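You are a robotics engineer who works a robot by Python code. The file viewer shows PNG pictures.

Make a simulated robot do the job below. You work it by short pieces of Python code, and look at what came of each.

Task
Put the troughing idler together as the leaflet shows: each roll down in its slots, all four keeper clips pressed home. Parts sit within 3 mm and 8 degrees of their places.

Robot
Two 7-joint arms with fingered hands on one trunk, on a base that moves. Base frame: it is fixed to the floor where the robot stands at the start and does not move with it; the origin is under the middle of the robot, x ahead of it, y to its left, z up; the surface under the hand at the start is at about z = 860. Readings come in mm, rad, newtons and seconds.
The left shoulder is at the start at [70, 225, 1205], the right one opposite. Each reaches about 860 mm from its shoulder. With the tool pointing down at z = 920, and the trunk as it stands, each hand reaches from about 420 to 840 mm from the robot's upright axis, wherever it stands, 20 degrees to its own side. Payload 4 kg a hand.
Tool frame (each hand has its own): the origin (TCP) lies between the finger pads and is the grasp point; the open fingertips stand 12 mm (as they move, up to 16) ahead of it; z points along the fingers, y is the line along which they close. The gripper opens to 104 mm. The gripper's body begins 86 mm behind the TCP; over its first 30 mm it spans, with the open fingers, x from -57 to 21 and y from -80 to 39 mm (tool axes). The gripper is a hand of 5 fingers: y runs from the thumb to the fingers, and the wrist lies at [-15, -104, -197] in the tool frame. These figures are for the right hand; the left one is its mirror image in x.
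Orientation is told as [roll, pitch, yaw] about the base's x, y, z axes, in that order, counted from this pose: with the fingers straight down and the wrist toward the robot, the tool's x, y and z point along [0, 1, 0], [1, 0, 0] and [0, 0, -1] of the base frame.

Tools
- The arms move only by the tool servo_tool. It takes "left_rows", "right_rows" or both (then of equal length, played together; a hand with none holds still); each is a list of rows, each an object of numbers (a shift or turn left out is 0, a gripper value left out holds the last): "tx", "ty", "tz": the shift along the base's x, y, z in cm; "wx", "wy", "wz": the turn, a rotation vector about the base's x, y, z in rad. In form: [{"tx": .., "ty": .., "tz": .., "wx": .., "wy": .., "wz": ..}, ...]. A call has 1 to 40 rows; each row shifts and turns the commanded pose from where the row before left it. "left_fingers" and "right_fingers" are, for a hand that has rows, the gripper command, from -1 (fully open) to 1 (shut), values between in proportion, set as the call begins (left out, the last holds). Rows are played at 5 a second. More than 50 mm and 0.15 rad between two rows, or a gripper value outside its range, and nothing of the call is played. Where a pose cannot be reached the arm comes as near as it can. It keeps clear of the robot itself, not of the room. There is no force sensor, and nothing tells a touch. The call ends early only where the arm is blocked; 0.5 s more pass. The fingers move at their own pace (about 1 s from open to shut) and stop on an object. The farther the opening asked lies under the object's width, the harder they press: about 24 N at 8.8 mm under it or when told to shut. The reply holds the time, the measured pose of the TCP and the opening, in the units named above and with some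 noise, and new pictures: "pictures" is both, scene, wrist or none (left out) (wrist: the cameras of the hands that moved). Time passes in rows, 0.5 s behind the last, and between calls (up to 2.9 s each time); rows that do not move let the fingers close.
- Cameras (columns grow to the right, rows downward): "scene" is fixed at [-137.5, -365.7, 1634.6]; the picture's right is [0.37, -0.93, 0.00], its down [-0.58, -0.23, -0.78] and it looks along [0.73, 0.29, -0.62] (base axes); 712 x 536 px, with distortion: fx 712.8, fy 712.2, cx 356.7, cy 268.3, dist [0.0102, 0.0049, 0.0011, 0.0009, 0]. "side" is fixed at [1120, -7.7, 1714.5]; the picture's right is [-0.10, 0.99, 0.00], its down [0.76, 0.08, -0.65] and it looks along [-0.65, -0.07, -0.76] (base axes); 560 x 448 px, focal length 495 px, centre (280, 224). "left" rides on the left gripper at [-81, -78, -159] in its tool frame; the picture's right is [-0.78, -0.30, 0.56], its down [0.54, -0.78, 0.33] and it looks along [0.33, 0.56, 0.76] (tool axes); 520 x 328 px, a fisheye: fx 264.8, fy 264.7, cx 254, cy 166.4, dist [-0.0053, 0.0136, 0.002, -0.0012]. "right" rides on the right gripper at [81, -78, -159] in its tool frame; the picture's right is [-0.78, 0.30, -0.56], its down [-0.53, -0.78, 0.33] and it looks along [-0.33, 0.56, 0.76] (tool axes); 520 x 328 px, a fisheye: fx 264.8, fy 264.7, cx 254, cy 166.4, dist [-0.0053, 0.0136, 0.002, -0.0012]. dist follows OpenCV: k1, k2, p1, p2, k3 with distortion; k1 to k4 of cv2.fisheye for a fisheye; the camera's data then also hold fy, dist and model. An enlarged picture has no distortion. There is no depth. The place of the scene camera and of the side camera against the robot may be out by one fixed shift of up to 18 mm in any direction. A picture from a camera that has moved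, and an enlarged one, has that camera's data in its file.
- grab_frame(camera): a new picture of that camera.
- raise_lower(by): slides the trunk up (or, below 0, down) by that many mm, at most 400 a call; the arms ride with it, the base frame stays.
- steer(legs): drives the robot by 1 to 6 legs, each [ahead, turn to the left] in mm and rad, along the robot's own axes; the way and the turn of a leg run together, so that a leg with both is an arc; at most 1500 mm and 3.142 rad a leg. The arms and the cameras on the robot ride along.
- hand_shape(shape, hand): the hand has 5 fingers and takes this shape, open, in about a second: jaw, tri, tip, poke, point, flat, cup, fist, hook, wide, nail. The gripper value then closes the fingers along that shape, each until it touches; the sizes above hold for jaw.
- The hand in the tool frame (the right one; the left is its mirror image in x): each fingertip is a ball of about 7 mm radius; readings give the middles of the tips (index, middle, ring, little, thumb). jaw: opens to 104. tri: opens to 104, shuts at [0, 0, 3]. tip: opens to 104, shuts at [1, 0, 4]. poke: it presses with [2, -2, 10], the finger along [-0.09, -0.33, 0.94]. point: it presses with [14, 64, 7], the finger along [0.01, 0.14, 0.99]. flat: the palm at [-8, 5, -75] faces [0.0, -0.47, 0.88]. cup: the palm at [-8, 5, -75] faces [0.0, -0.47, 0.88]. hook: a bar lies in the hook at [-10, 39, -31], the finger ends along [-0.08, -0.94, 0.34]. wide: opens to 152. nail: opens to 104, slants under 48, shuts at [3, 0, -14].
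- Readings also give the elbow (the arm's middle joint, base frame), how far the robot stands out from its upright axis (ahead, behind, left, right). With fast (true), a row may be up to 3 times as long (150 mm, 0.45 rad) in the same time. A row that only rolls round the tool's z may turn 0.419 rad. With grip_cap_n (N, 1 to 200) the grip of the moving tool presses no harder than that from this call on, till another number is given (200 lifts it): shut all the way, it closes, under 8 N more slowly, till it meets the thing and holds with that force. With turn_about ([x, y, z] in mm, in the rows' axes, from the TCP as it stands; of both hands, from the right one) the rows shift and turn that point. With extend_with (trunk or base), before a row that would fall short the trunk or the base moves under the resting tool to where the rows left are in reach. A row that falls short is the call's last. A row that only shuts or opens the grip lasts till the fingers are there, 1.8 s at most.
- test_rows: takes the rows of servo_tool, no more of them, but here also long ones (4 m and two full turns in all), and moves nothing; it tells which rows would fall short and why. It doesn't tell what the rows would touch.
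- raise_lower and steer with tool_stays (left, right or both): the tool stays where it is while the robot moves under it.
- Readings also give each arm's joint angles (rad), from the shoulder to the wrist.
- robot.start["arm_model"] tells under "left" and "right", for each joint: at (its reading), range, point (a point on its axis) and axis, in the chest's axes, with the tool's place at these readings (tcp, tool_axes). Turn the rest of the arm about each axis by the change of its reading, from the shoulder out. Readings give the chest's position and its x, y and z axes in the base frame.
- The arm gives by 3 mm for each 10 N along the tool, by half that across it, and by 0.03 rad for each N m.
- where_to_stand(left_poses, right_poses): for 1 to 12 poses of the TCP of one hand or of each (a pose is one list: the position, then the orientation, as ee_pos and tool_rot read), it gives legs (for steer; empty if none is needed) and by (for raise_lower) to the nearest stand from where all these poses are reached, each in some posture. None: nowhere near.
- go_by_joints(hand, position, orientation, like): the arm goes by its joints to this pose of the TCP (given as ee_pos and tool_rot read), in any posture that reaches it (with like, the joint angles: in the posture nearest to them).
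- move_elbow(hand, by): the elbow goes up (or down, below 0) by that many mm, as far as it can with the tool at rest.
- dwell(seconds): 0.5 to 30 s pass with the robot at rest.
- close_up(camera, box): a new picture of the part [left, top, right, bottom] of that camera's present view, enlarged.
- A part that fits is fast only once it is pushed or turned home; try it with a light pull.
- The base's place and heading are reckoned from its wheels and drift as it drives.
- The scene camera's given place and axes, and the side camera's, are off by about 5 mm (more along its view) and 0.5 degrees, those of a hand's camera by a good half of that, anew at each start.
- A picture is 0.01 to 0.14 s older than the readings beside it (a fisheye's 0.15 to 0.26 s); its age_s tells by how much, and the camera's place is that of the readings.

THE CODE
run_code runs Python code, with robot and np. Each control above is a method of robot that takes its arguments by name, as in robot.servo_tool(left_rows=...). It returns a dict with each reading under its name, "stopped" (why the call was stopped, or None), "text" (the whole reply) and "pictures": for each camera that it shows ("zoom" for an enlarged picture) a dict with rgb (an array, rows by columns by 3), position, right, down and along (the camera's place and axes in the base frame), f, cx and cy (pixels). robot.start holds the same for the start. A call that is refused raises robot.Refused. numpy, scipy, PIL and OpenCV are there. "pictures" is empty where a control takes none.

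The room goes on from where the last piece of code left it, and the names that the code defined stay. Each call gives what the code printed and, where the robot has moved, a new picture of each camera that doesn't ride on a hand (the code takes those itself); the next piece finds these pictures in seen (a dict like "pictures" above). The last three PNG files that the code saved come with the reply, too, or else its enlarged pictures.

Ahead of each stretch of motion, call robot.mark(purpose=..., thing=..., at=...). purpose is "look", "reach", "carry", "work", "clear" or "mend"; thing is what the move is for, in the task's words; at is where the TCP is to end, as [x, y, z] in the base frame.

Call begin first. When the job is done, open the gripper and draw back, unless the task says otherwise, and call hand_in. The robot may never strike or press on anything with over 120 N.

Request:
begin()

```text
The code runs in /workdir/runs/start0.
time: 0.0
left_ee_pos: [605.4, 82.1, 1149.6]
left_tool_rot: [0.0, 0.001, -0.001]
left_opening: 103.7
left_shape: jaw
left_fingertips: [[-6.4, 57.6, 2.9], [10.8, 58.8, 3.9], [28.3, 60.6, -0.1], [43.5, 56.0, -18.8], [-0.4, -59.8, 1.5]]
left_joint angles: [1.243, 0.164, -0.599, 1.616, 0.494, -2.011, 0.67]
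left_elbow: [384.8, 264.9, 1112.0]
right_ee_pos: [441.0, -267.2, 1132.9]
right_tool_rot: [0.001, 0.001, 0.0]
right_opening: 103.8
right_shape: jaw
right_fingertips: [[5.7, 58.4, 3.6], [-10.5, 59.0, 3.8], [-28.0, 59.2, -0.3], [-42.7, 56.9, -19.0], [-0.3, -59.3, 1.7]]
right_joint angles: [-0.141, 2.182, 0.389, 2.297, 1.587, -0.934, 1.075]
right_elbow: [112.7, -489.5, 1394.5]
trunk travel left (down, up): [-700.0, 240.0]
robot x, y, heading: [0.7, -0.4, -0.001]
stands out: [681.0, 270.0, 338.0, 571.0]
chest position: [0.2, -0.6, 1204.6]
chest axes: [[1.0, 0.0, -0.0002], [0.0, 1.0, 0.0001], [0.0002, -0.0001, 1.0]]
at 0 s; pictures: scene, side
```

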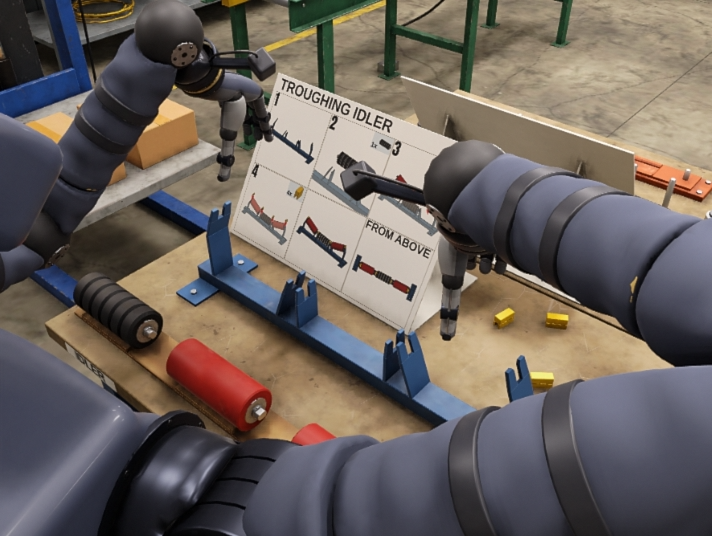

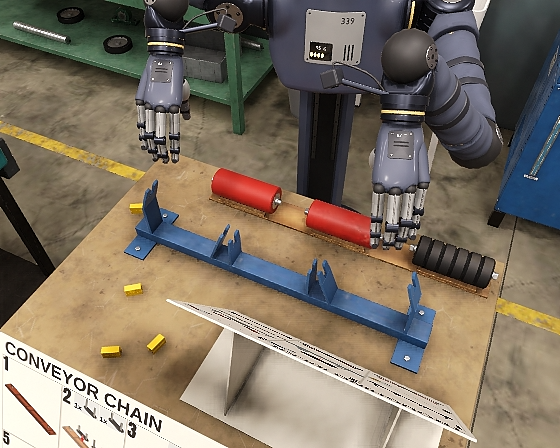

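```python
from PIL import Image
import os
def save(p,name):
    Image.fromarray(np.asarray(p['rgb']).astype(np.uint8)).save(name)
print(robot.start.keys())
print(robot.start['arm_model'])
r=robot.close_up(camera='scene',box=[230,60,470,340]); save(r['pictures']['zoom'],'a.png'); print(r['text'])
r=robot.grab_frame(camera='left'); save(r['pictures']['left'],'b.png');print(r['text'])
r=robot.grab_frame(camera='right'); save(r['pictures']['right'],'c.png')
print({k:v for k,v in r['pictures']['right'].items() if k!='rgb'})
```

```text
dict_keys(['stopped', 'text', 'time', 'left_ee_pos', 'left_tool_rot', 'left_opening', 'left_shape', 'left_fingertips', 'left_joint angles', 'left_elbow', 'right_ee_pos', 'right_tool_rot', 'right_opening', 'right_shape', 'right_fingertips', 'right_joint angles', 'right_elbow', 'trunk travel left (down, up)', 'robot x, y, heading', 'stands out', 'chest position', 'chest axes', 'pictures', 'arm_model'])
{'left': {'at': [1.24233, 0.16493, -0.59795, 1.616, 0.49323, -2.0101, 0.67073], 'range': [[-1.15192, 2.96706], [-0.40143, 2.56563], [-2.56563, 2.56563], [0.03491, 2.51327], [-2.86234, 2.86234], [-2.00713, 2.00713], [-3.00197, 3.00197]], 'point': [[69.8, 155.1, 0.1], [69.8, 225.1, 0.1], [162.2, 241.4, -31.4], [385.0, 268.2, -89.9], [434.9, 215.2, -19.5], [500.5, 96.7, 142.0], [533.6, 96.7, 98.0]], 'axis': [[0.0, -1.0, 0.0001], [0.3224, 0.0001, 0.9466], [-0.9338, -0.1641, 0.3181], [-0.0531, -0.8153, -0.5766], [-0.3114, 0.5621, -0.7662], [-0.496, -0.7839, -0.3735], [-0.6012, -0.0004, 0.7991]], 'slides': [False, False, False, False, False, False, False], 'tcp': [604.8, 81.8, -55.3], 'tool_axes': [[-0.001, 1.0, -0.0002], [1.0, 0.001, -0.0008], [-0.0008, -0.0002, -1.0]]}, 'right': {'at': [-0.14137, 2.18096, 0.38973, 2.29773, 1.5865, -0.93445, 1.07495],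 'range': [[-1.15192, 2.96706], [-0.40143, 2.56563], [-2.56563, 2.56563], [0.03491, 2.51327], [-2.86234, 2.86234], [-2.00713, 2.00713], [-3.00197, 3.00197]], 'point': [[69.8, -154.9, 0.1], [69.8, -224.9, 0.1], [77.8, -306.0, 56.3], [115.6, -490.9, 190.9], [195.4, -430.1, 177.6], [335.2, -281.0, 126.1], [368.3, -281.0, 82.2]], 'axis': [[0.0, -1.0, 0.0001], [-0.9901, 0.0, 0.1407], [0.0806, -0.8195, 0.5674], [-0.2695, 0.5302, 0.8039], [0.6635, 0.7073, -0.244], [0.7021, -0.4759, 0.5297], [0.6022, -0.0002, -0.7983]], 'slides': [False, False, False, False, False, False, False], 'tcp': [439.8, -266.1, -71.1], 'tool_axes': [[0.0001, 1.0, -0.0001], [1.0, -0.0001, 0.0005], [0.0005, -0.0001, -1.0]]}}
1.92 times; it has an f, cx and cy of its own
taken
{'position': array([ 361.6, -186.1, 1291.9]), 'right': array([ 0.2959, -0.7764,  0.5564]), 'down': array([-0.7767, -0.5347, -0.333 ]), 'along': array([ 0.556 , -0.3336, -0.7612]), 'f': 264.8, 'cx': 254.0, 'cy': 166.4, 'fy': 264.7, 'dist': array([-0.0053,  0.0136,  0.002 , -0.0012]), 'model': 'fisheye', 'age_s': 0.216}
at 0 s; pictures: a.png, b.png, c.png
```

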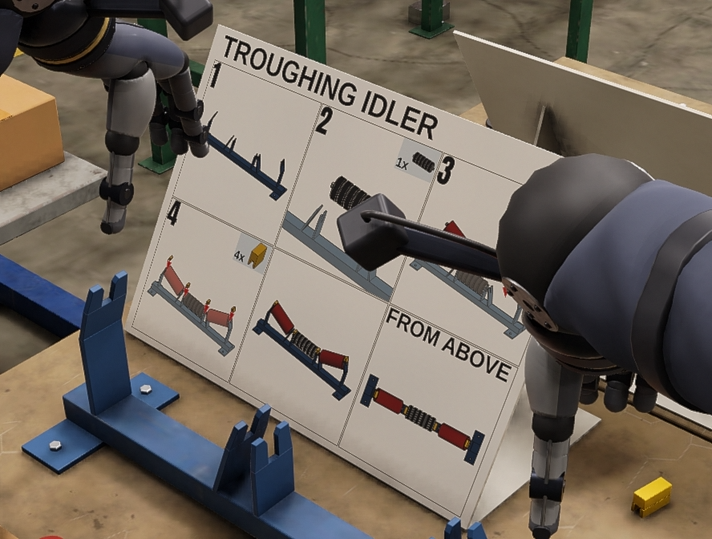

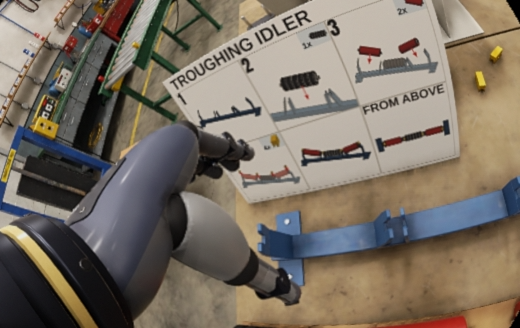

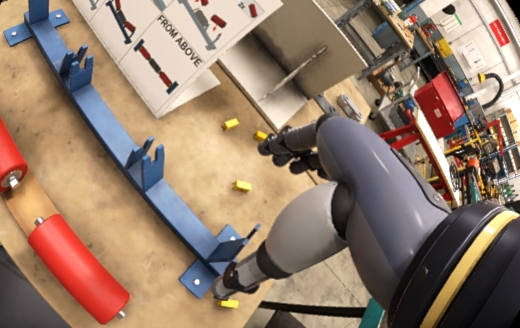

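```python
def zoom(cam,box,name):
    r=robot.close_up(camera=cam,box=box); p=r['pictures']['zoom']; save(p,name); print(name,r['text'],p['rgb'].shape); return p
zoom('scene',[235,170,325,255],'a.png')
zoom('scene',[290,200,430,310],'b.png')
zoom('left',[230,0,460,200],'c.png')
```

```text
a.png 6.33 times; it has an f, cx and cy of its own (539, 712, 3)
b.png 4.89 times; it has an f, cx and cy of its own (539, 712, 3)
c.png 1.52 times; it has an f, cx and cy of its own (520, 520, 3)
at 0 s; pictures: a.png, b.png, c.png
```

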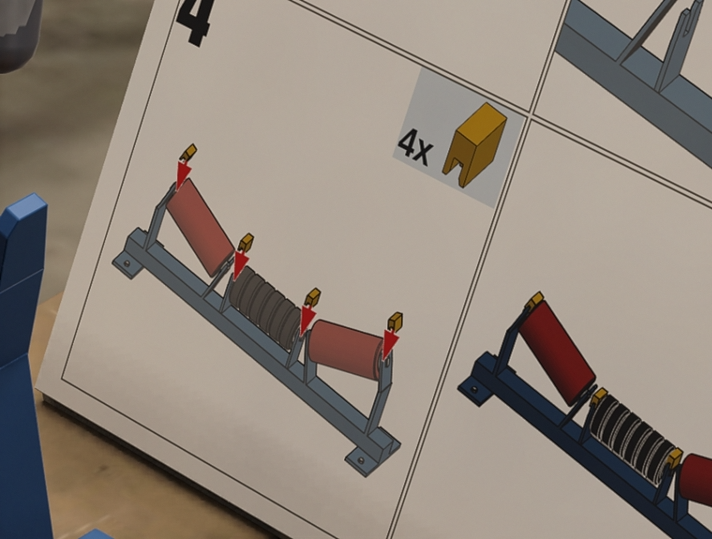

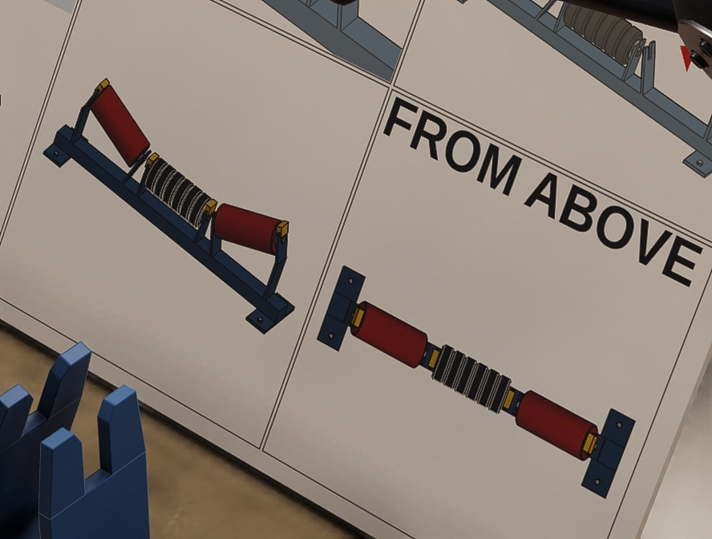

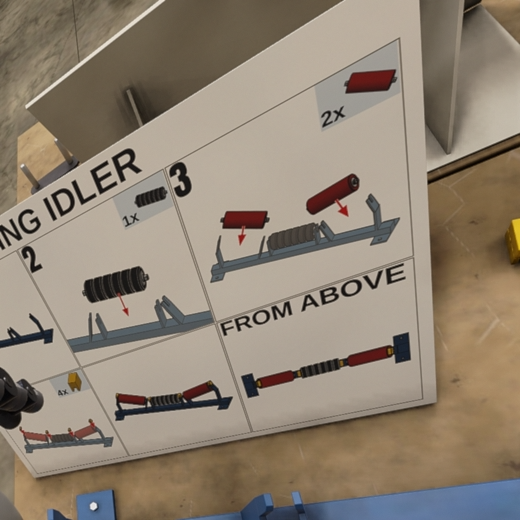

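```python
zoom('scene',[260,255,340,335],'a.png')
zoom('scene',[365,320,445,400],'b.png')
zoom('scene',[480,295,590,405],'c.png')
```

```text
a.png 6.73 times; it has an f, cx and cy of its own (539, 712, 3)
b.png 6.74 times; it has an f, cx and cy of its own (539, 712, 3)
c.png 4.90 times; it has an f, cx and cy of its own (539, 712, 3)
at 0 s; pictures: a.png, b.png, c.png
```

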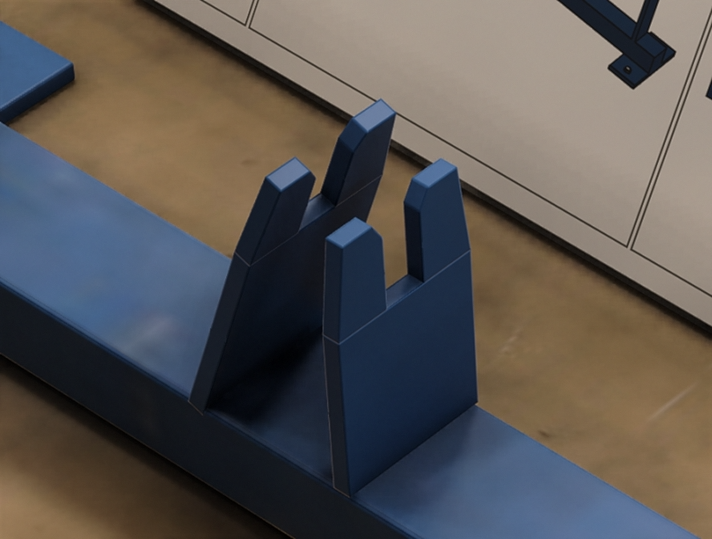

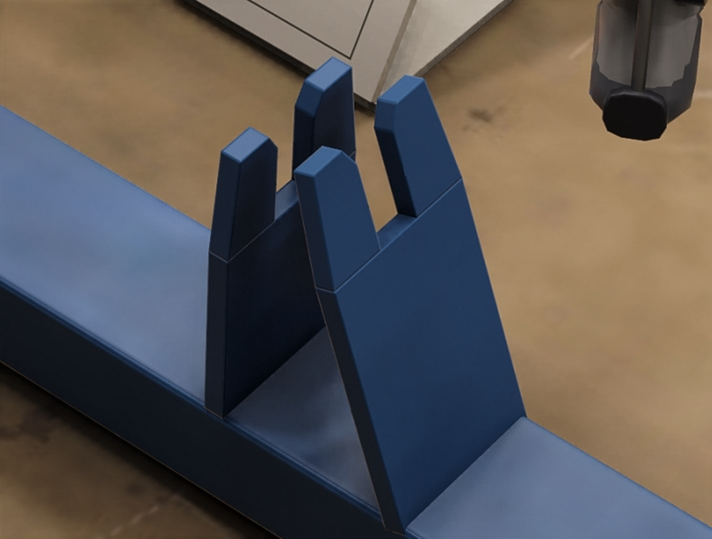

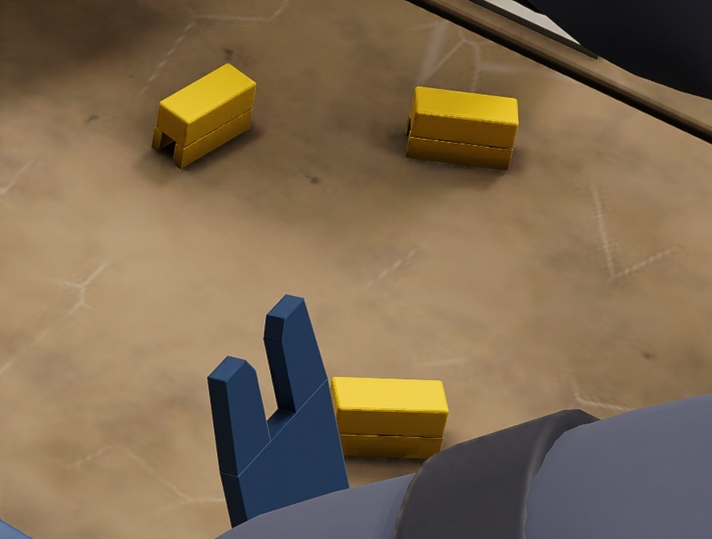

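```python
zoom('scene',[60,260,180,360],'a.png')
zoom('scene',[160,330,340,450],'b.png')
zoom('scene',[170,195,270,310],'c.png')
```

```text
a.png 5.39 times; it has an f, cx and cy of its own (539, 712, 3)
b.png 3.96 times; it has an f, cx and cy of its own (539, 712, 3)
c.png 4.68 times; it has an f, cx and cy of its own (539, 712, 3)
at 0 s; pictures: a.png, b.png, c.png
```

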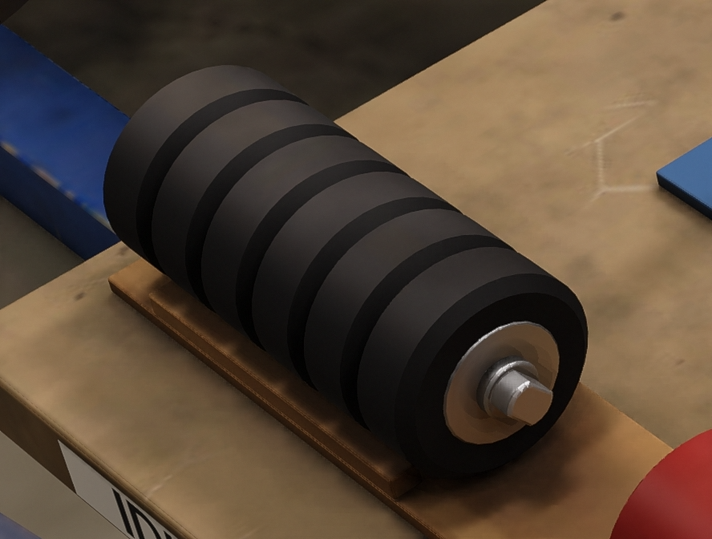

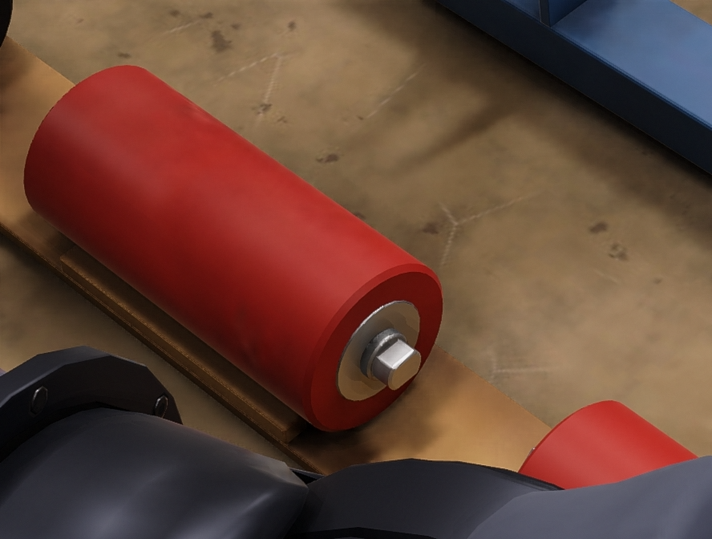

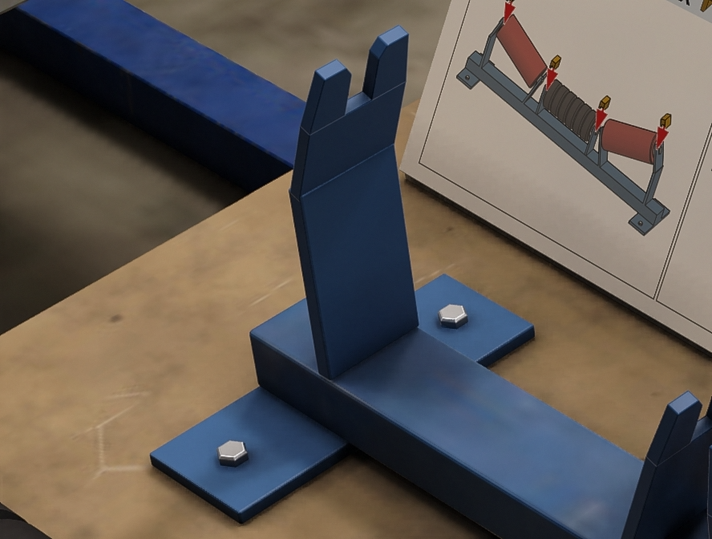

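```python
zoom('side',[110,160,260,280],'a.png')
zoom('side',[280,225,450,380],'b.png')
zoom('side',[85,270,185,370],'c.png')
```

```text
a.png 3.73 times; it has an f, cx and cy of its own (448, 560, 3)
b.png 2.89 times; it has an f, cx and cy of its own (448, 560, 3)
c.png 4.48 times; it has an f, cx and cy of its own (448, 560, 3)
at 0 s; pictures: a.png, b.png, c.png
```

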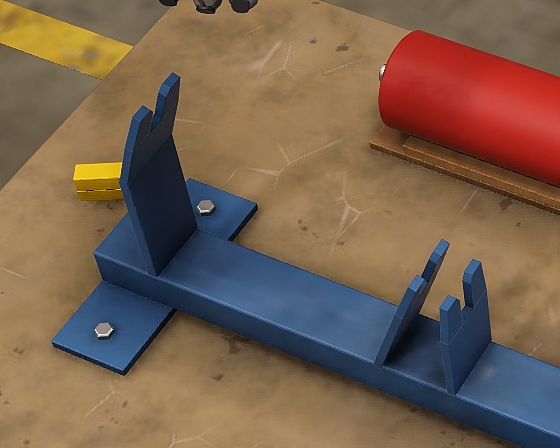

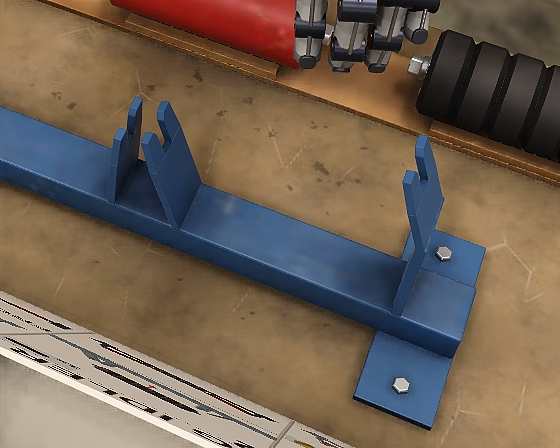

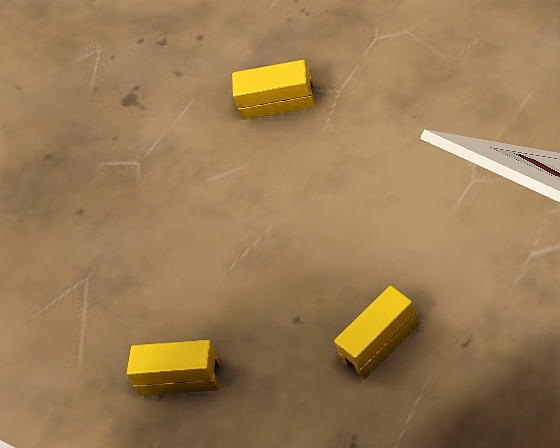

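```python
import cv2, pickle
from PIL import ImageDraw
from scipy.spatial.transform import Rotation as Rot
from scipy.optimize import least_squares
np.set_printoptions(precision=3,suppress=True,linewidth=160)
Z={}
def zoom(cam,box,name,out=None):
    r=robot.close_up(camera=cam,box=[float(b) for b in box]); p=r['pictures']['zoom']; p['cam']=cam; Z[name]=p
    save(p,(out or name)+'.png'); return p
def Rc(p): return np.array([p['right'],p['down'],p['along']],float)
def proj(p,X):
    X=np.atleast_2d(np.array(X,float)); c=(X-np.array(p['position']))@Rc(p).T
    f=p['f']; fy=p.get('fy',f) or f
    d=p.get('dist',None)
    x=c[:,0]/c[:,2]; y=c[:,1]/c[:,2]
    if d is not None and p.get('model')=='fisheye':
        rr=np.hypot(c[:,0],c[:,1]); th=np.arctan2(rr,c[:,2]); thd=th*(1+d[0]*th**2+d[1]*th**4+d[2]*th**6+d[3]*th**8)
        x=c[:,0]/rr*thd; y=c[:,1]/rr*thd
    elif d is not None:
        r2=x*x+y*y; k=1+d[0]*r2+d[1]*r2*r2+d[4]*r2**3
        x,y=x*k+2*d[2]*x*y+d[3]*(r2+2*x*x), y*k+d[2]*(r2+2*y*y)+2*d[3]*x*y
    return np.c_[f*x+p['cx'],fy*y+p['cy']]
def ray(p,uv):
    f=p['f']; fy=p.get('fy',f) or f; d=p.get('dist',None)
    K=np.array([[f,0,p['cx']],[0,fy,p['cy']],[0,0,1.]]); pt=np.array([[uv]],float)
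    if d is not None and p.get('model')=='fisheye': x,y=cv2.fisheye.undistortPoints(pt,K,np.array(d,float)).ravel()
    elif d is not None: x,y=cv2.undistortPoints(pt,K,np.array(d,float)).ravel()
    else: x,y=(uv[0]-p['cx'])/f,(uv[1]-p['cy'])/fy
    v=np.array([x,y,1.])@Rc(p); return np.array(p['position'],float),v/np.linalg.norm(v)
def onz(p,uv,z):
    o,v=ray(p,uv); return o+v*(z-o[2])/v[2]
def tri(obs):
    A=np.zeros((3,3));b=np.zeros(3);rs=[ray(p,uv) for p,uv in obs]
    for o,v in rs:
        M=np.eye(3)-np.outer(v,v);A+=M;b+=M@o
    X=np.linalg.solve(A,b); return X,[round(float(np.linalg.norm(np.cross(X-o,v))),1) for o,v in rs]
S0=robot.start['pictures']
for k in S0: print(k,{a:b for a,b in S0[k].items() if a!='rgb'})
p=zoom('side',[205,215,255,275],'sdR'); print({a:b for a,b in p.items() if a!='rgb'})
zoom('side',[295,250,345,310],'sdL')
zoom('side',[120,170,190,240],'sdRo')
```

```text
scene {'position': array([-137.5, -365.7, 1634.6]), 'right': array([ 0.369, -0.929,  0.   ]), 'down': array([-0.576, -0.229, -0.785]), 'along': array([ 0.729,  0.289, -0.62 ]), 'f': 712.8, 'cx': 356.7, 'cy': 268.3, 'fy': 712.2, 'dist': array([0.01 , 0.005, 0.001, 0.001, 0.   ]), 'model': 'radial', 'age_s': 0.101}
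right {'position': array([ 361.6, -186.1, 1291.9]), 'right': array([ 0.296, -0.776,  0.556]), 'down': array([-0.777, -0.535, -0.333]), 'along': array([ 0.556, -0.334, -0.761]), 'f': 264.8, 'cx': 254.0, 'cy': 166.4, 'fy': 264.7, 'dist': array([-0.005,  0.014,  0.002, -0.001]), 'model': 'fisheye', 'age_s': 0.216}
left {'position': array([ 527.5,    2. , 1309.2]), 'right': array([-0.294, -0.776, -0.557]), 'down': array([-0.778,  0.534, -0.332]), 'along': array([ 0.555,  0.336, -0.761]), 'f': 264.8, 'cx': 254.0, 'cy': 166.4, 'fy': 264.7, 'dist': array([-0.005,  0.014,  0.002, -0.001]), 'model': 'fisheye', 'age_s': 0.204}
side {'position': array([1120. ,   -7.7, 1714.5]), 'right': array([-0.102,  0.995,  0.   ]), 'down': array([ 0.756,  0.077, -0.65 ]), 'along': array([-0.647, -0.066, -0.76 ]), 'f': 494.9, 'cx': 280.0, 'cy': 224.0, 'age_s': 0.111}
{'position': array([1120. ,   -7.7, 1714.5]), 'right': array([-0.102,  0.995,  0.   ]), 'down': array([ 0.756,  0.077, -0.65 ]), 'along': array([-0.647, -0.066, -0.76 ]), 'f': 3695.1, 'cx': 653.3, 'cy': 67.2, 'age_s': 0.111, 'cam': 'side'}
at 0 s; pictures: sdR.png, sdL.png, sdRo.png
```

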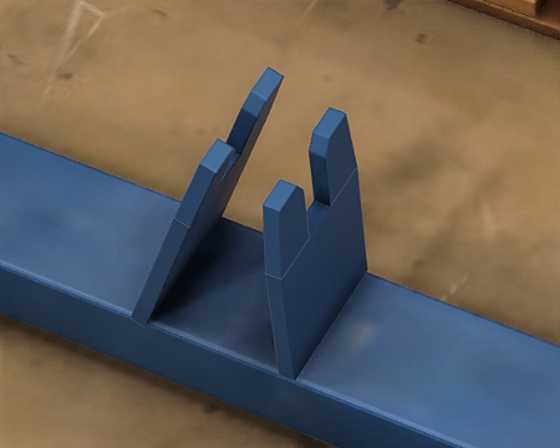

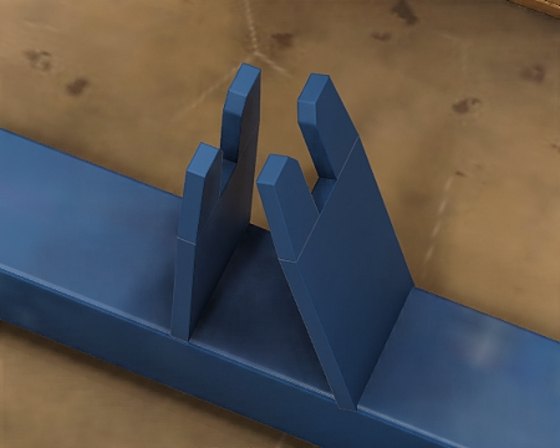

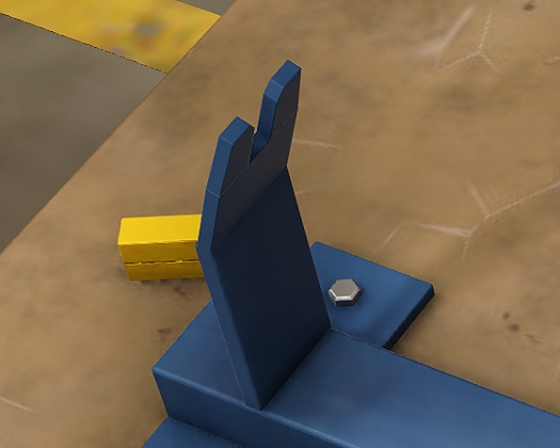

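```python
zoom('scene',[260,255,340,335],'scL');zoom('scene',[365,320,445,400],'scR');zoom('scene',[480,295,590,405],'scRo');zoom('scene',[170,195,270,310],'scLo')
zoom('scene',[60,260,180,360],'scB');zoom('scene',[160,330,340,450],'scR1');zoom('side',[85,270,185,370],'sdC');zoom('side',[110,160,260,280],'sdR2');zoom('side',[280,225,450,380],'sdL2')
zoom('side',[385,265,445,325],'sdLo')
zoom('right',[110,120,185,205],'rR')
zoom('right',[45,35,115,105],'rL')
```

```text
at 0 s; pictures: sdLo.png, rR.png, rL.png
```

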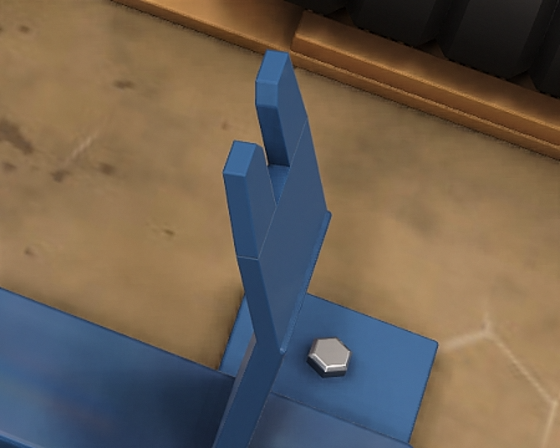

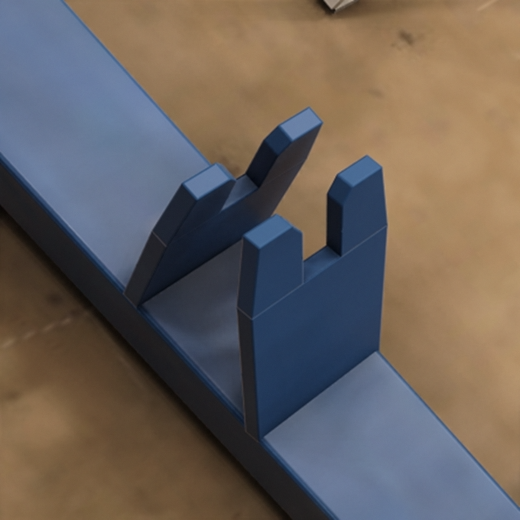

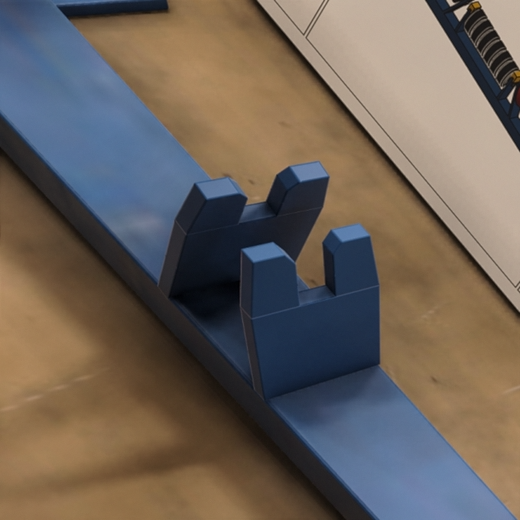

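```python
zoom('right',[170,210,275,320],'rRo')
zoom('left',[360,190,430,260],'lL')
zoom('left',[245,200,320,295],'lLo')
```

```text
at 0 s; pictures: rRo.png, lL.png, lLo.png
```

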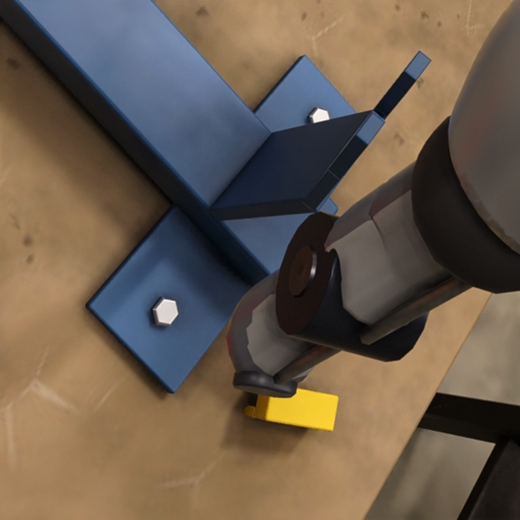

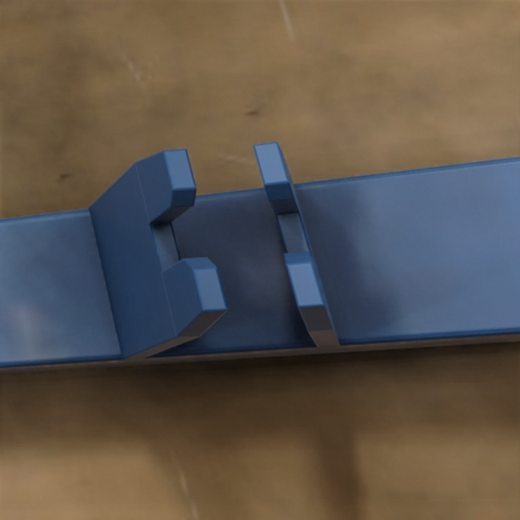

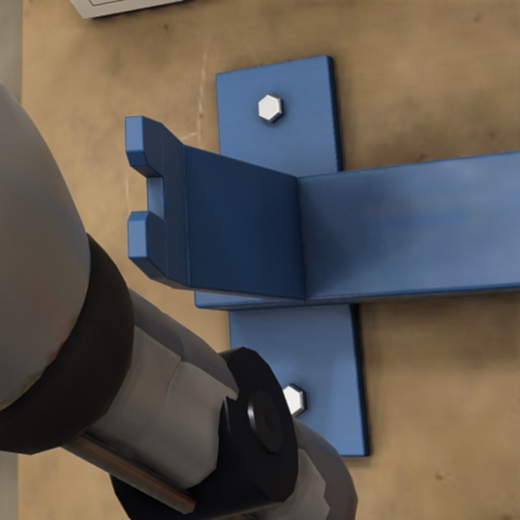

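```python
OBS={
'scL':dict(Li_n=(288,175),Li_f=(373,116),Lc_n=(349,233),Lc_f=(434,174)),
'scR':dict(Rc_n=(243,145),Rc_f=(327,74),Ri_n=(319,163),Ri_f=(402,91)),
'scRo':dict(Ro_n=(227,369),Ro_f=(286,306)),
'scLo':dict(Lo_n=(331,70),Lo_f=(392,37),bLn=(232,450),bLf=(452,313)),
'sdR':dict(Ri_n=(269,83),Ri_f=(217,155),Rc_n=(330,123),Rc_f=(280,195)),
'sdL':dict(Lc_n=(245,80),Lc_f=(203,159),Li_n=(314,88),Li_f=(274,170)),
'sdRo':dict(Ro_n=(286,74),Ro_f=(235,131),bRn=(344,289)),
'sdLo':dict(Lo_n=(273,67),Lo_f=(239,158),bLn=(329,355)),
'sdR2':dict(bRf=(104,329)),'sdL2':dict(bLf=(401,384)),
'rR':dict(Rc_n=(206,181),Rc_f=(299,124),Ri_n=(268,232),Ri_f=(359,171)),
'rL':dict(Li_n=(217,189),Li_f=(307,172),Lc_n=(264,254),Lc_f=(349,234)),
'rRo':dict(Ro_n=(371,126),Ro_f=(418,65),bRn=(164,312),bRf=(318,116)),
'lL':dict(Li_f=(179,170),Li_n=(208,288),Lc_f=(271,163),Lc_n=(305,285)),
'lLo':dict(Lo_f=(134,134),Lo_n=(137,238),bLf=(268,108),bLn=(292,400)),
}
names=sorted({k for o in OBS.values() for k in o})
P0={}
for n in names:
    X,e=tri([(Z[z],o[n]) for z,o in OBS.items() if n in o]); P0[n]=X; print(n,X,e)
for z in ['scL','rR','lL']: print({a:b for a,b in Z[z].items() if a!='rgb'})
CAMS=['scene','side','left','right']
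def corr(p,c):
    # c: 6 params (shift mm, rotvec) in base axes
    q=dict(p); R=Rot.from_rotvec(c[3:]).as_matrix()
    q['position']=np.array(p['position'])+c[:3]
    for k in ('right','down','along'): q[k]=R@np.array(p[k])
    return q
def res(x):
    C={c:x[6*i:6*i+6] for i,c in enumerate(CAMS)}; sh=x[24:27]; P={n:x[27+3*i:30+3*i] for i,n in enumerate(names)}
    r=[]
    for z,o in OBS.items():
        q=corr(Z[z],C[Z[z]['cam']])
        for n,uv in o.items(): r+=list((proj(q,P[n])[0]-uv)/1.5)
    for c in CAMS:
        if c in('scene','side'): r+=list((C[c][:3]-sh)/4)+list(C[c][3:]/0.006)
        else: r+=list(C[c][:3]/2)+list(C[c][3:]/0.004)
    r+=list(sh/9)
    return np.array(r)
x0=np.r_[np.zeros(27),np.concatenate([P0[n] for n in names])]
s=least_squares(res,x0,x_scale='jac'); x=s.x
print(s.cost,np.abs(s.fun).max())
for i,c in enumerate(CAMS): print(c,x[6*i:6*i+3],np.degrees(x[6*i+3:6*i+6]))
print(x[24:27])
P={n:x[27+3*i:30+3*i] for i,n in enumerate(names)}
for n in names: print(n,P[n])
CC={c:x[6*i:6*i+6] for i,c in enumerate(CAMS)}
```

```text
Lc_f [592.203 -10.128 968.483] [5.4, 3.3, 5.2, 3.6]
Lc_n [567.377  -1.354 968.379] [5.4, 3.4, 5.6, 3.5]
Li_f [598.272   7.028 974.913] [5.5, 3.5, 5.2, 4.0]
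Li_n [573.372  15.626 974.994] [5.3, 3.4, 5.3, 3.7]
Lo_f [ 649.226  156.01  1029.837] [4.9, 2.1, 6.9]
Lo_n [ 624.359  164.782 1030.031] [4.7, 2.5, 7.0]
Rc_f [ 538.03  -165.411  969.833] [3.9, 1.6, 5.2]
Rc_n [ 513.032 -156.594  969.777] [4.0, 1.7, 5.5]
Ri_f [ 532.001 -182.477  976.767] [3.5, 1.8, 5.0]
Ri_n [ 506.851 -173.677  976.82 ] [3.4, 2.2, 5.3]
Ro_f [ 480.815 -328.404 1035.083] [2.3, 1.8, 3.1]
Ro_n [ 456.009 -319.519 1035.217] [2.0, 1.5, 2.8]
bLf [698.372 178.709 873.494] [4.7, 2.2, 6.6]
bLn [600.675 212.737 872.878] [4.8, 2.5, 7.2]
bRf [ 505.077 -377.541  876.901] [1.3, 1.3]
bRn [ 407.226 -343.729  877.428] [1.7, 1.7]
{'position': array([-137.5, -365.7, 1634.6]), 'right': array([ 0.369, -0.929,  0.   ]), 'down': array([-0.576, -0.229, -0.785]), 'along': array([ 0.729,  0.289, -0.62 ]), 'f': 4797.1, 'cx': 737.5, 'cy': 89.6, 'age_s': 0.101, 'cam': 'scene'}
{'position': array([ 361.6, -186.1, 1291.9]), 'right': array([ 0.296, -0.776,  0.556]), 'down': array([-0.777, -0.535, -0.333]), 'along': array([ 0.556, -0.334, -0.761]), 'f': 1439.8, 'cx': 892.4, 'cy': 284.0, 'age_s': 0.216, 'cam': 'right'}
{'position': array([ 527.5,    2. , 1309.2]), 'right': array([-0.294, -0.776, -0.557]), 'down': array([-0.778,  0.534, -0.332]), 'along': array([ 0.555,  0.336, -0.761]), 'f': 1297.9, 'cx': -551.2, 'cy': -86.5, 'age_s': 0.204, 'cam': 'left'}
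8.158222662408996 1.0144081304370427
scene [-1.448 -6.402 -6.997] [ 0.079 -0.018 -0.291]
side [-1.271 -7.326 -6.044] [ 0.014 -0.064 -0.02 ]
left [ 1.102 -0.43   0.789] [ 0.033 -0.029  0.197]
right [-1.041  0.738 -0.496] [-0.149  0.121  0.05 ]
[-1.238 -6.247 -5.934]
Lc_f [593.395 -13.775 963.167]
Lc_n [568.299  -4.991 963.099]
Li_f [599.378   3.398 969.847]
Li_n [574.318  12.046 969.926]
Lo_f [ 650.774  150.649 1026.228]
Lo_n [ 625.818  159.498 1026.438]
Rc_f [ 538.669 -170.419  963.553]
Rc_n [ 513.523 -161.533  963.472]
Ri_f [ 532.717 -187.597  970.241]
Ri_n [ 507.424 -178.762  970.272]
Ro_f [ 481.561 -334.953 1027.517]
Ro_n [ 456.446 -326.057 1027.406]
bLf [699.981 173.68  869.381]
bLn [602.02  207.63  869.031]
bRf [ 505.584 -382.272  870.7  ]
bRn [ 406.411 -349.022  869.551]
at 0 s; pictures: none, as the robot has not moved
```

```python
def frame_axes(g):
    yaw=g['yaw']; n=np.array([np.cos(yaw),np.sin(yaw),0]); u=np.array([-np.sin(yaw),np.cos(yaw),0]); return n,u,np.array([0,0,1.])
def brk(g,b):
    # returns tip-top centre, a (roll axis toward robot's left), n, h(up)
    n,u,z=frame_axes(g); O=np.array([g['x'],g['y'],g['z']]); s=1 if b[0]=='L' else -1
    if b[1]=='c': return O+s*u*g['L']/2,u,n,z
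    t=g['t']; a=u*np.cos(t)+s*z*np.sin(t); h=z*np.cos(t)-s*u*np.sin(t)
    T=O+s*u*g['ui']+z*g['zi']
    if b[1]=='o': T=T+s*a*g['L']
    return T,a,n,h
def fpt(g,name):
    if name[0]=='b':
        n,u,z=frame_axes(g); O=np.array([g['x'],g['y'],g['z']])
        return O+(1 if name[1]=='L' else -1)*u*g['bu']+(1 if name[2]=='f' else -1)*n*g['bn']+z*g['bz']
    parts=name.split('_'); T,a,n,h=brk(g,parts[0]); sn=1 if parts[1]=='f' else -1
    if len(parts)==2: return T+sn*n*g['tn']
    kind,face=parts[2],(1 if parts[3]=='l' else -1)
    nn,hh={'sb':(g['W']/2,-g['D']),'sh':(g['SW']/2,-g['D']),'to':(g['to'],0),'ti':(2*g['tn']-g['to'],0),'ch':(g['W']/2,-g['ch'])}[kind]
    return T+sn*n*nn+h*hh+face*a*g['th']/2
OBS['scL'].update(Lc_n_sb_r=(386,310),Lc_f_sb_r=(424,283),Lc_n_sh_r=(340,344),Lc_f_sh_r=(470,251),Lc_n_sh_l=(324,336),Lc_n_to_r=(342,248),Lc_n_to_l=(326,238),Lc_f_to_r=(457,168),Lc_f_to_l=(441,158),Lc_f_ch_r=(421,208),Lc_f_ch_l=(404,199),Lc_f_sb_l=(408,274),Li_n_sh_r=(249,266),Li_f_sh_r=(382,175),Li_f_sb_r=(336,205))
OBS['rL'].update(Lc_n_sb_r=(299,306),Lc_f_sb_r=(335,296),Lc_n_sh_r=(252,319),Lc_f_sh_r=(379,286),Li_n_sh_r=(186,234),Li_f_sh_r=(323,206))
OBS['rR'].update(Ri_n_sb_r=(303,283),Ri_f_sb_r=(341,256),Ri_n_sh_r=(252,319),Ri_f_sh_r=(387,226),Ri_n_sh_l=(238,307))
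OBS['scR'].update(Ri_n_sb_r=(380,250),Ri_f_sb_r=(416,218),Ri_n_sh_r=(333,292),Ri_f_sh_r=(463,179),Ri_n_sh_l=(316,287),Rc_n_sh_r=(226,262),Rc_n_sh_l=(209,253))
OBS['sdR'].update(Rc_f_sh_l=(281,278),Rc_f_sh_r=(265,273),Rc_n_sh_l=(358,167))
OBS['sdL'].update(Li_f_sh_l=(296,262),Li_f_sh_r=(279,260),Li_n_sh_l=(360,136),Lc_f_sh_l=(194,244),Lc_f_sh_r=(177,238))
OBS['sdLo'].update(Lo_f_sh_l=(258,259),Lo_f_sh_r=(238,256))
OBS['scLo'].update(Lo_n_sh_r=(311,134),Lo_f_sh_r=(406,83))
OBS['scRo'].update(Ro_n_sh_r=(237,477),Ro_f_sh_r=(329,379))
g0=dict(x=553.5,y=-87.7,z=963.3,yaw=np.radians(-19.3),L=166,t=np.radians(20),ui=101,zi=6.7,bu=295,bn=52,bz=-94,tn=13.3,W=12,D=24,SW=44,to=18,ch=4,th=6)
GK=list(g0)
def res(x,verbose=False):
    C={c:x[6*i:6*i+6] for i,c in enumerate(CAMS)}; sh=x[24:27]; g=dict(zip(GK,x[27:]))
    r=[]
    for z,o in OBS.items():
        q=corr(Z[z],C[Z[z]['cam']])
        for n,uv in o.items():
            e=proj(q,fpt(g,n))[0]-uv; r+=list(e/1.2)
            if verbose and np.abs(e).max()>2.2: print(z,n,e)
    for c in CAMS:
        if c in('scene','side'): r+=list((C[c][:3]-sh)/4)+list(C[c][3:]/0.006)
        else: r+=list(C[c][:3]/2)+list(C[c][3:]/0.004)
    r+=list(sh/9)
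    return np.array(r)
s=least_squares(res,np.r_[x[:27],[g0[k] for k in GK]],x_scale='jac'); x=s.x; res(x,True)
print(s.cost); G=dict(zip(GK,x[27:])); print({k:round(float(v),3) for k,v in G.items()},np.degrees(G['yaw']),np.degrees(G['t']))
sd=np.sqrt(np.diag(np.linalg.inv(s.jac.T@s.jac))); print(dict(zip(GK,sd[27:].round(3))))
CC={c:x[6*i:6*i+6] for i,c in enumerate(CAMS)}
for c in CAMS: print(c,CC[c][:3],np.degrees(CC[c][3:]))
zoom('side',[400,225,510,300],'sdB');zoom('side',[200,160,300,225],'sdR2r');zoom('side',[290,190,400,260],'sdR1')
```

```text
42.09548985180762
{'x': 553.537, 'y': -87.677, 'z': 964.23, 'yaw': -0.337, 'L': 165.601, 't': 0.348, 'ui': 100.866, 'zi': 6.835, 'bu': 293.867, 'bn': 51.827, 'bz': -92.895, 'tn': 13.287, 'W': 11.987, 'D': 25.226, 'SW': 41.687, 'to': 17.929, 'ch': 3.805, 'th': 4.713} -19.299962785771246 19.94954176584778
{'x': np.float64(1.547), 'y': np.float64(1.489), 'z': np.float64(2.055), 'yaw': np.float64(0.002), 'L': np.float64(0.697), 't': np.float64(0.001), 'ui': np.float64(0.421), 'zi': np.float64(0.112), 'bu': np.float64(1.286), 'bn': np.float64(0.273), 'bz': np.float64(0.596), 'tn': np.float64(0.075), 'W': np.float64(0.197), 'D': np.float64(0.15), 'SW': np.float64(0.215), 'to': np.float64(0.172), 'ch': np.float64(0.263), 'th': np.float64(0.104)}
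scene [ -1.579  -6.876 -10.965] [ 0.181 -0.217 -0.273]
side [-1.729 -7.018 -8.686] [0.034 0.052 0.044]
left [ 1.614 -0.651  1.379] [0.042 0.033 0.171]
right [-1.54   0.963 -0.937] [-0.125 -0.029  0.038]
at 0 s; pictures: sdB.png, sdR2r.png, sdR1.png
```

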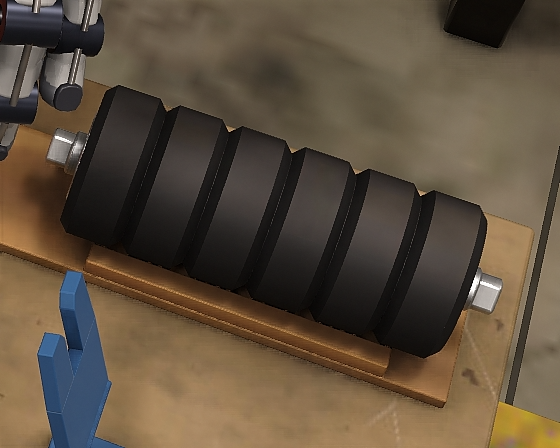

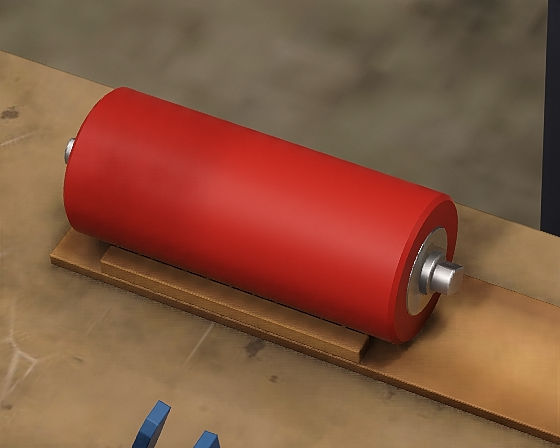

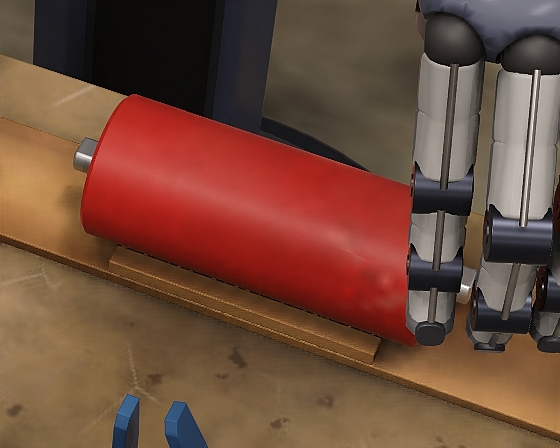

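```python
zoom('scene',[132,315,166,347],'scBe');zoom('scene',[240,395,276,427],'scR1e');zoom('right',[0,160,60,240],'rRe')
```

```text
at 0 s; pictures: scBe.png, scR1e.png, rRe.png
```

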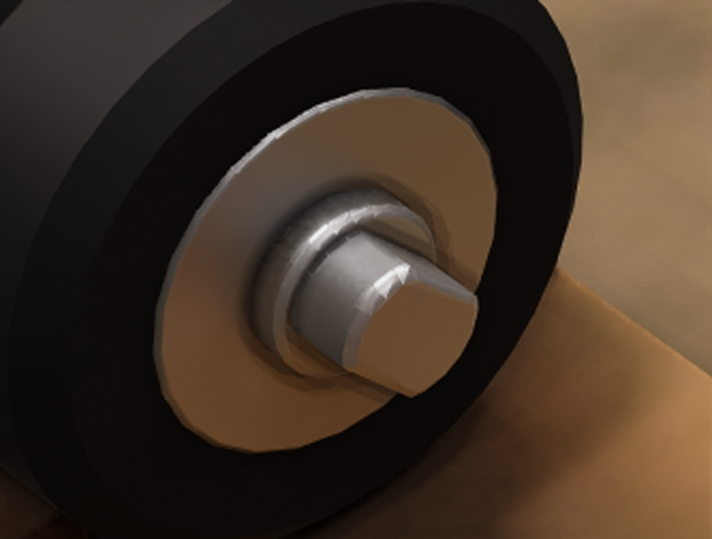

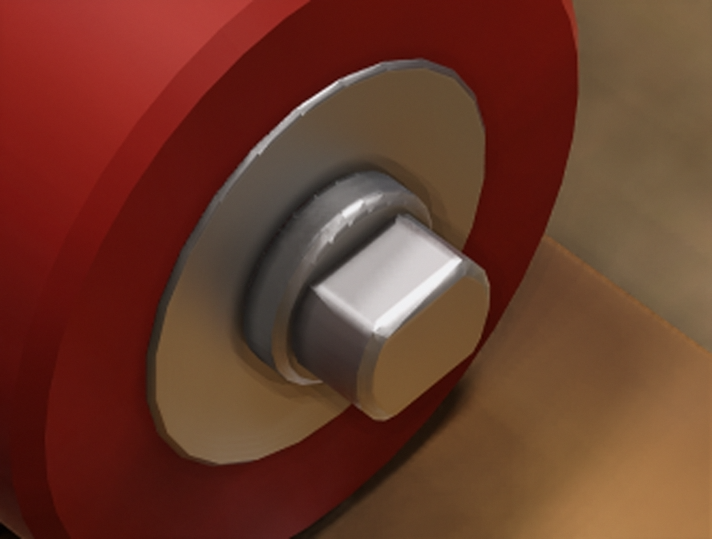

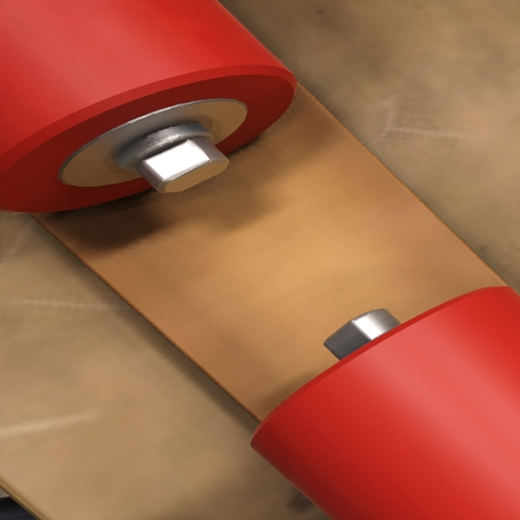

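```python
zoom('side',[266,190,292,214],'sdR2e');zoom('side',[402,238,428,260],'sdBe');zoom('side',[484,264,510,288],'sdBe2')
```

```text
at 0 s; pictures: sdR2e.png, sdBe.png, sdBe2.png
```

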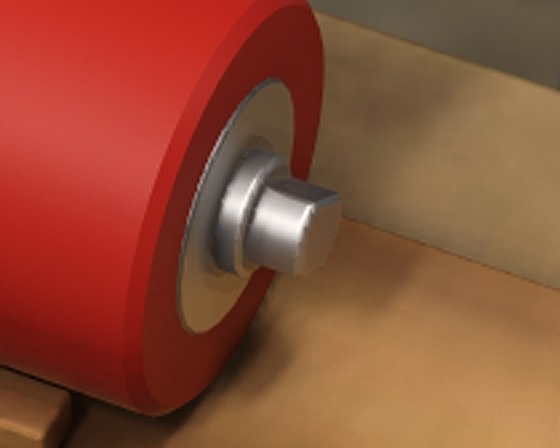

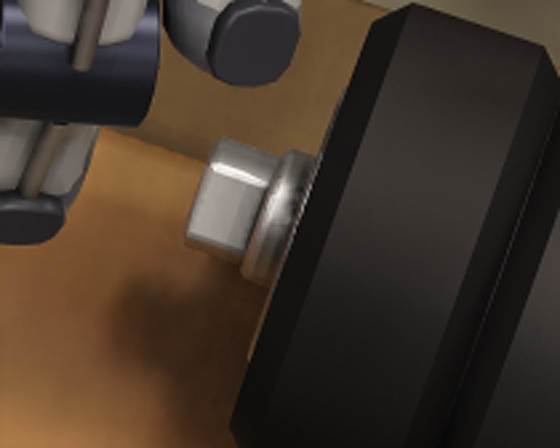

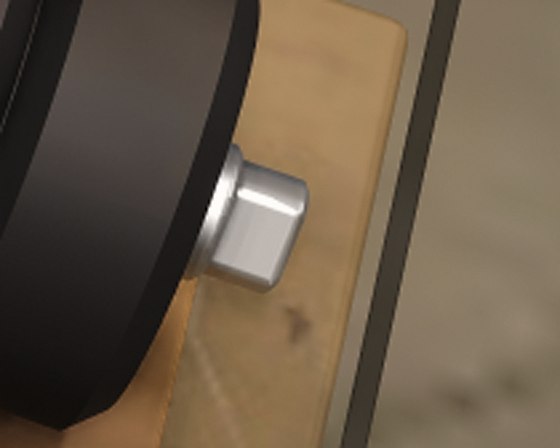

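```python
zoom('side',[295,200,321,224],'sdR1e');zoom('right',[105,298,135,327],'rR2e');zoom('right',[15,200,140,327],'rR2')
```

```text
at 0 s; pictures: sdR1e.png, rR2e.png, rR2.png
```

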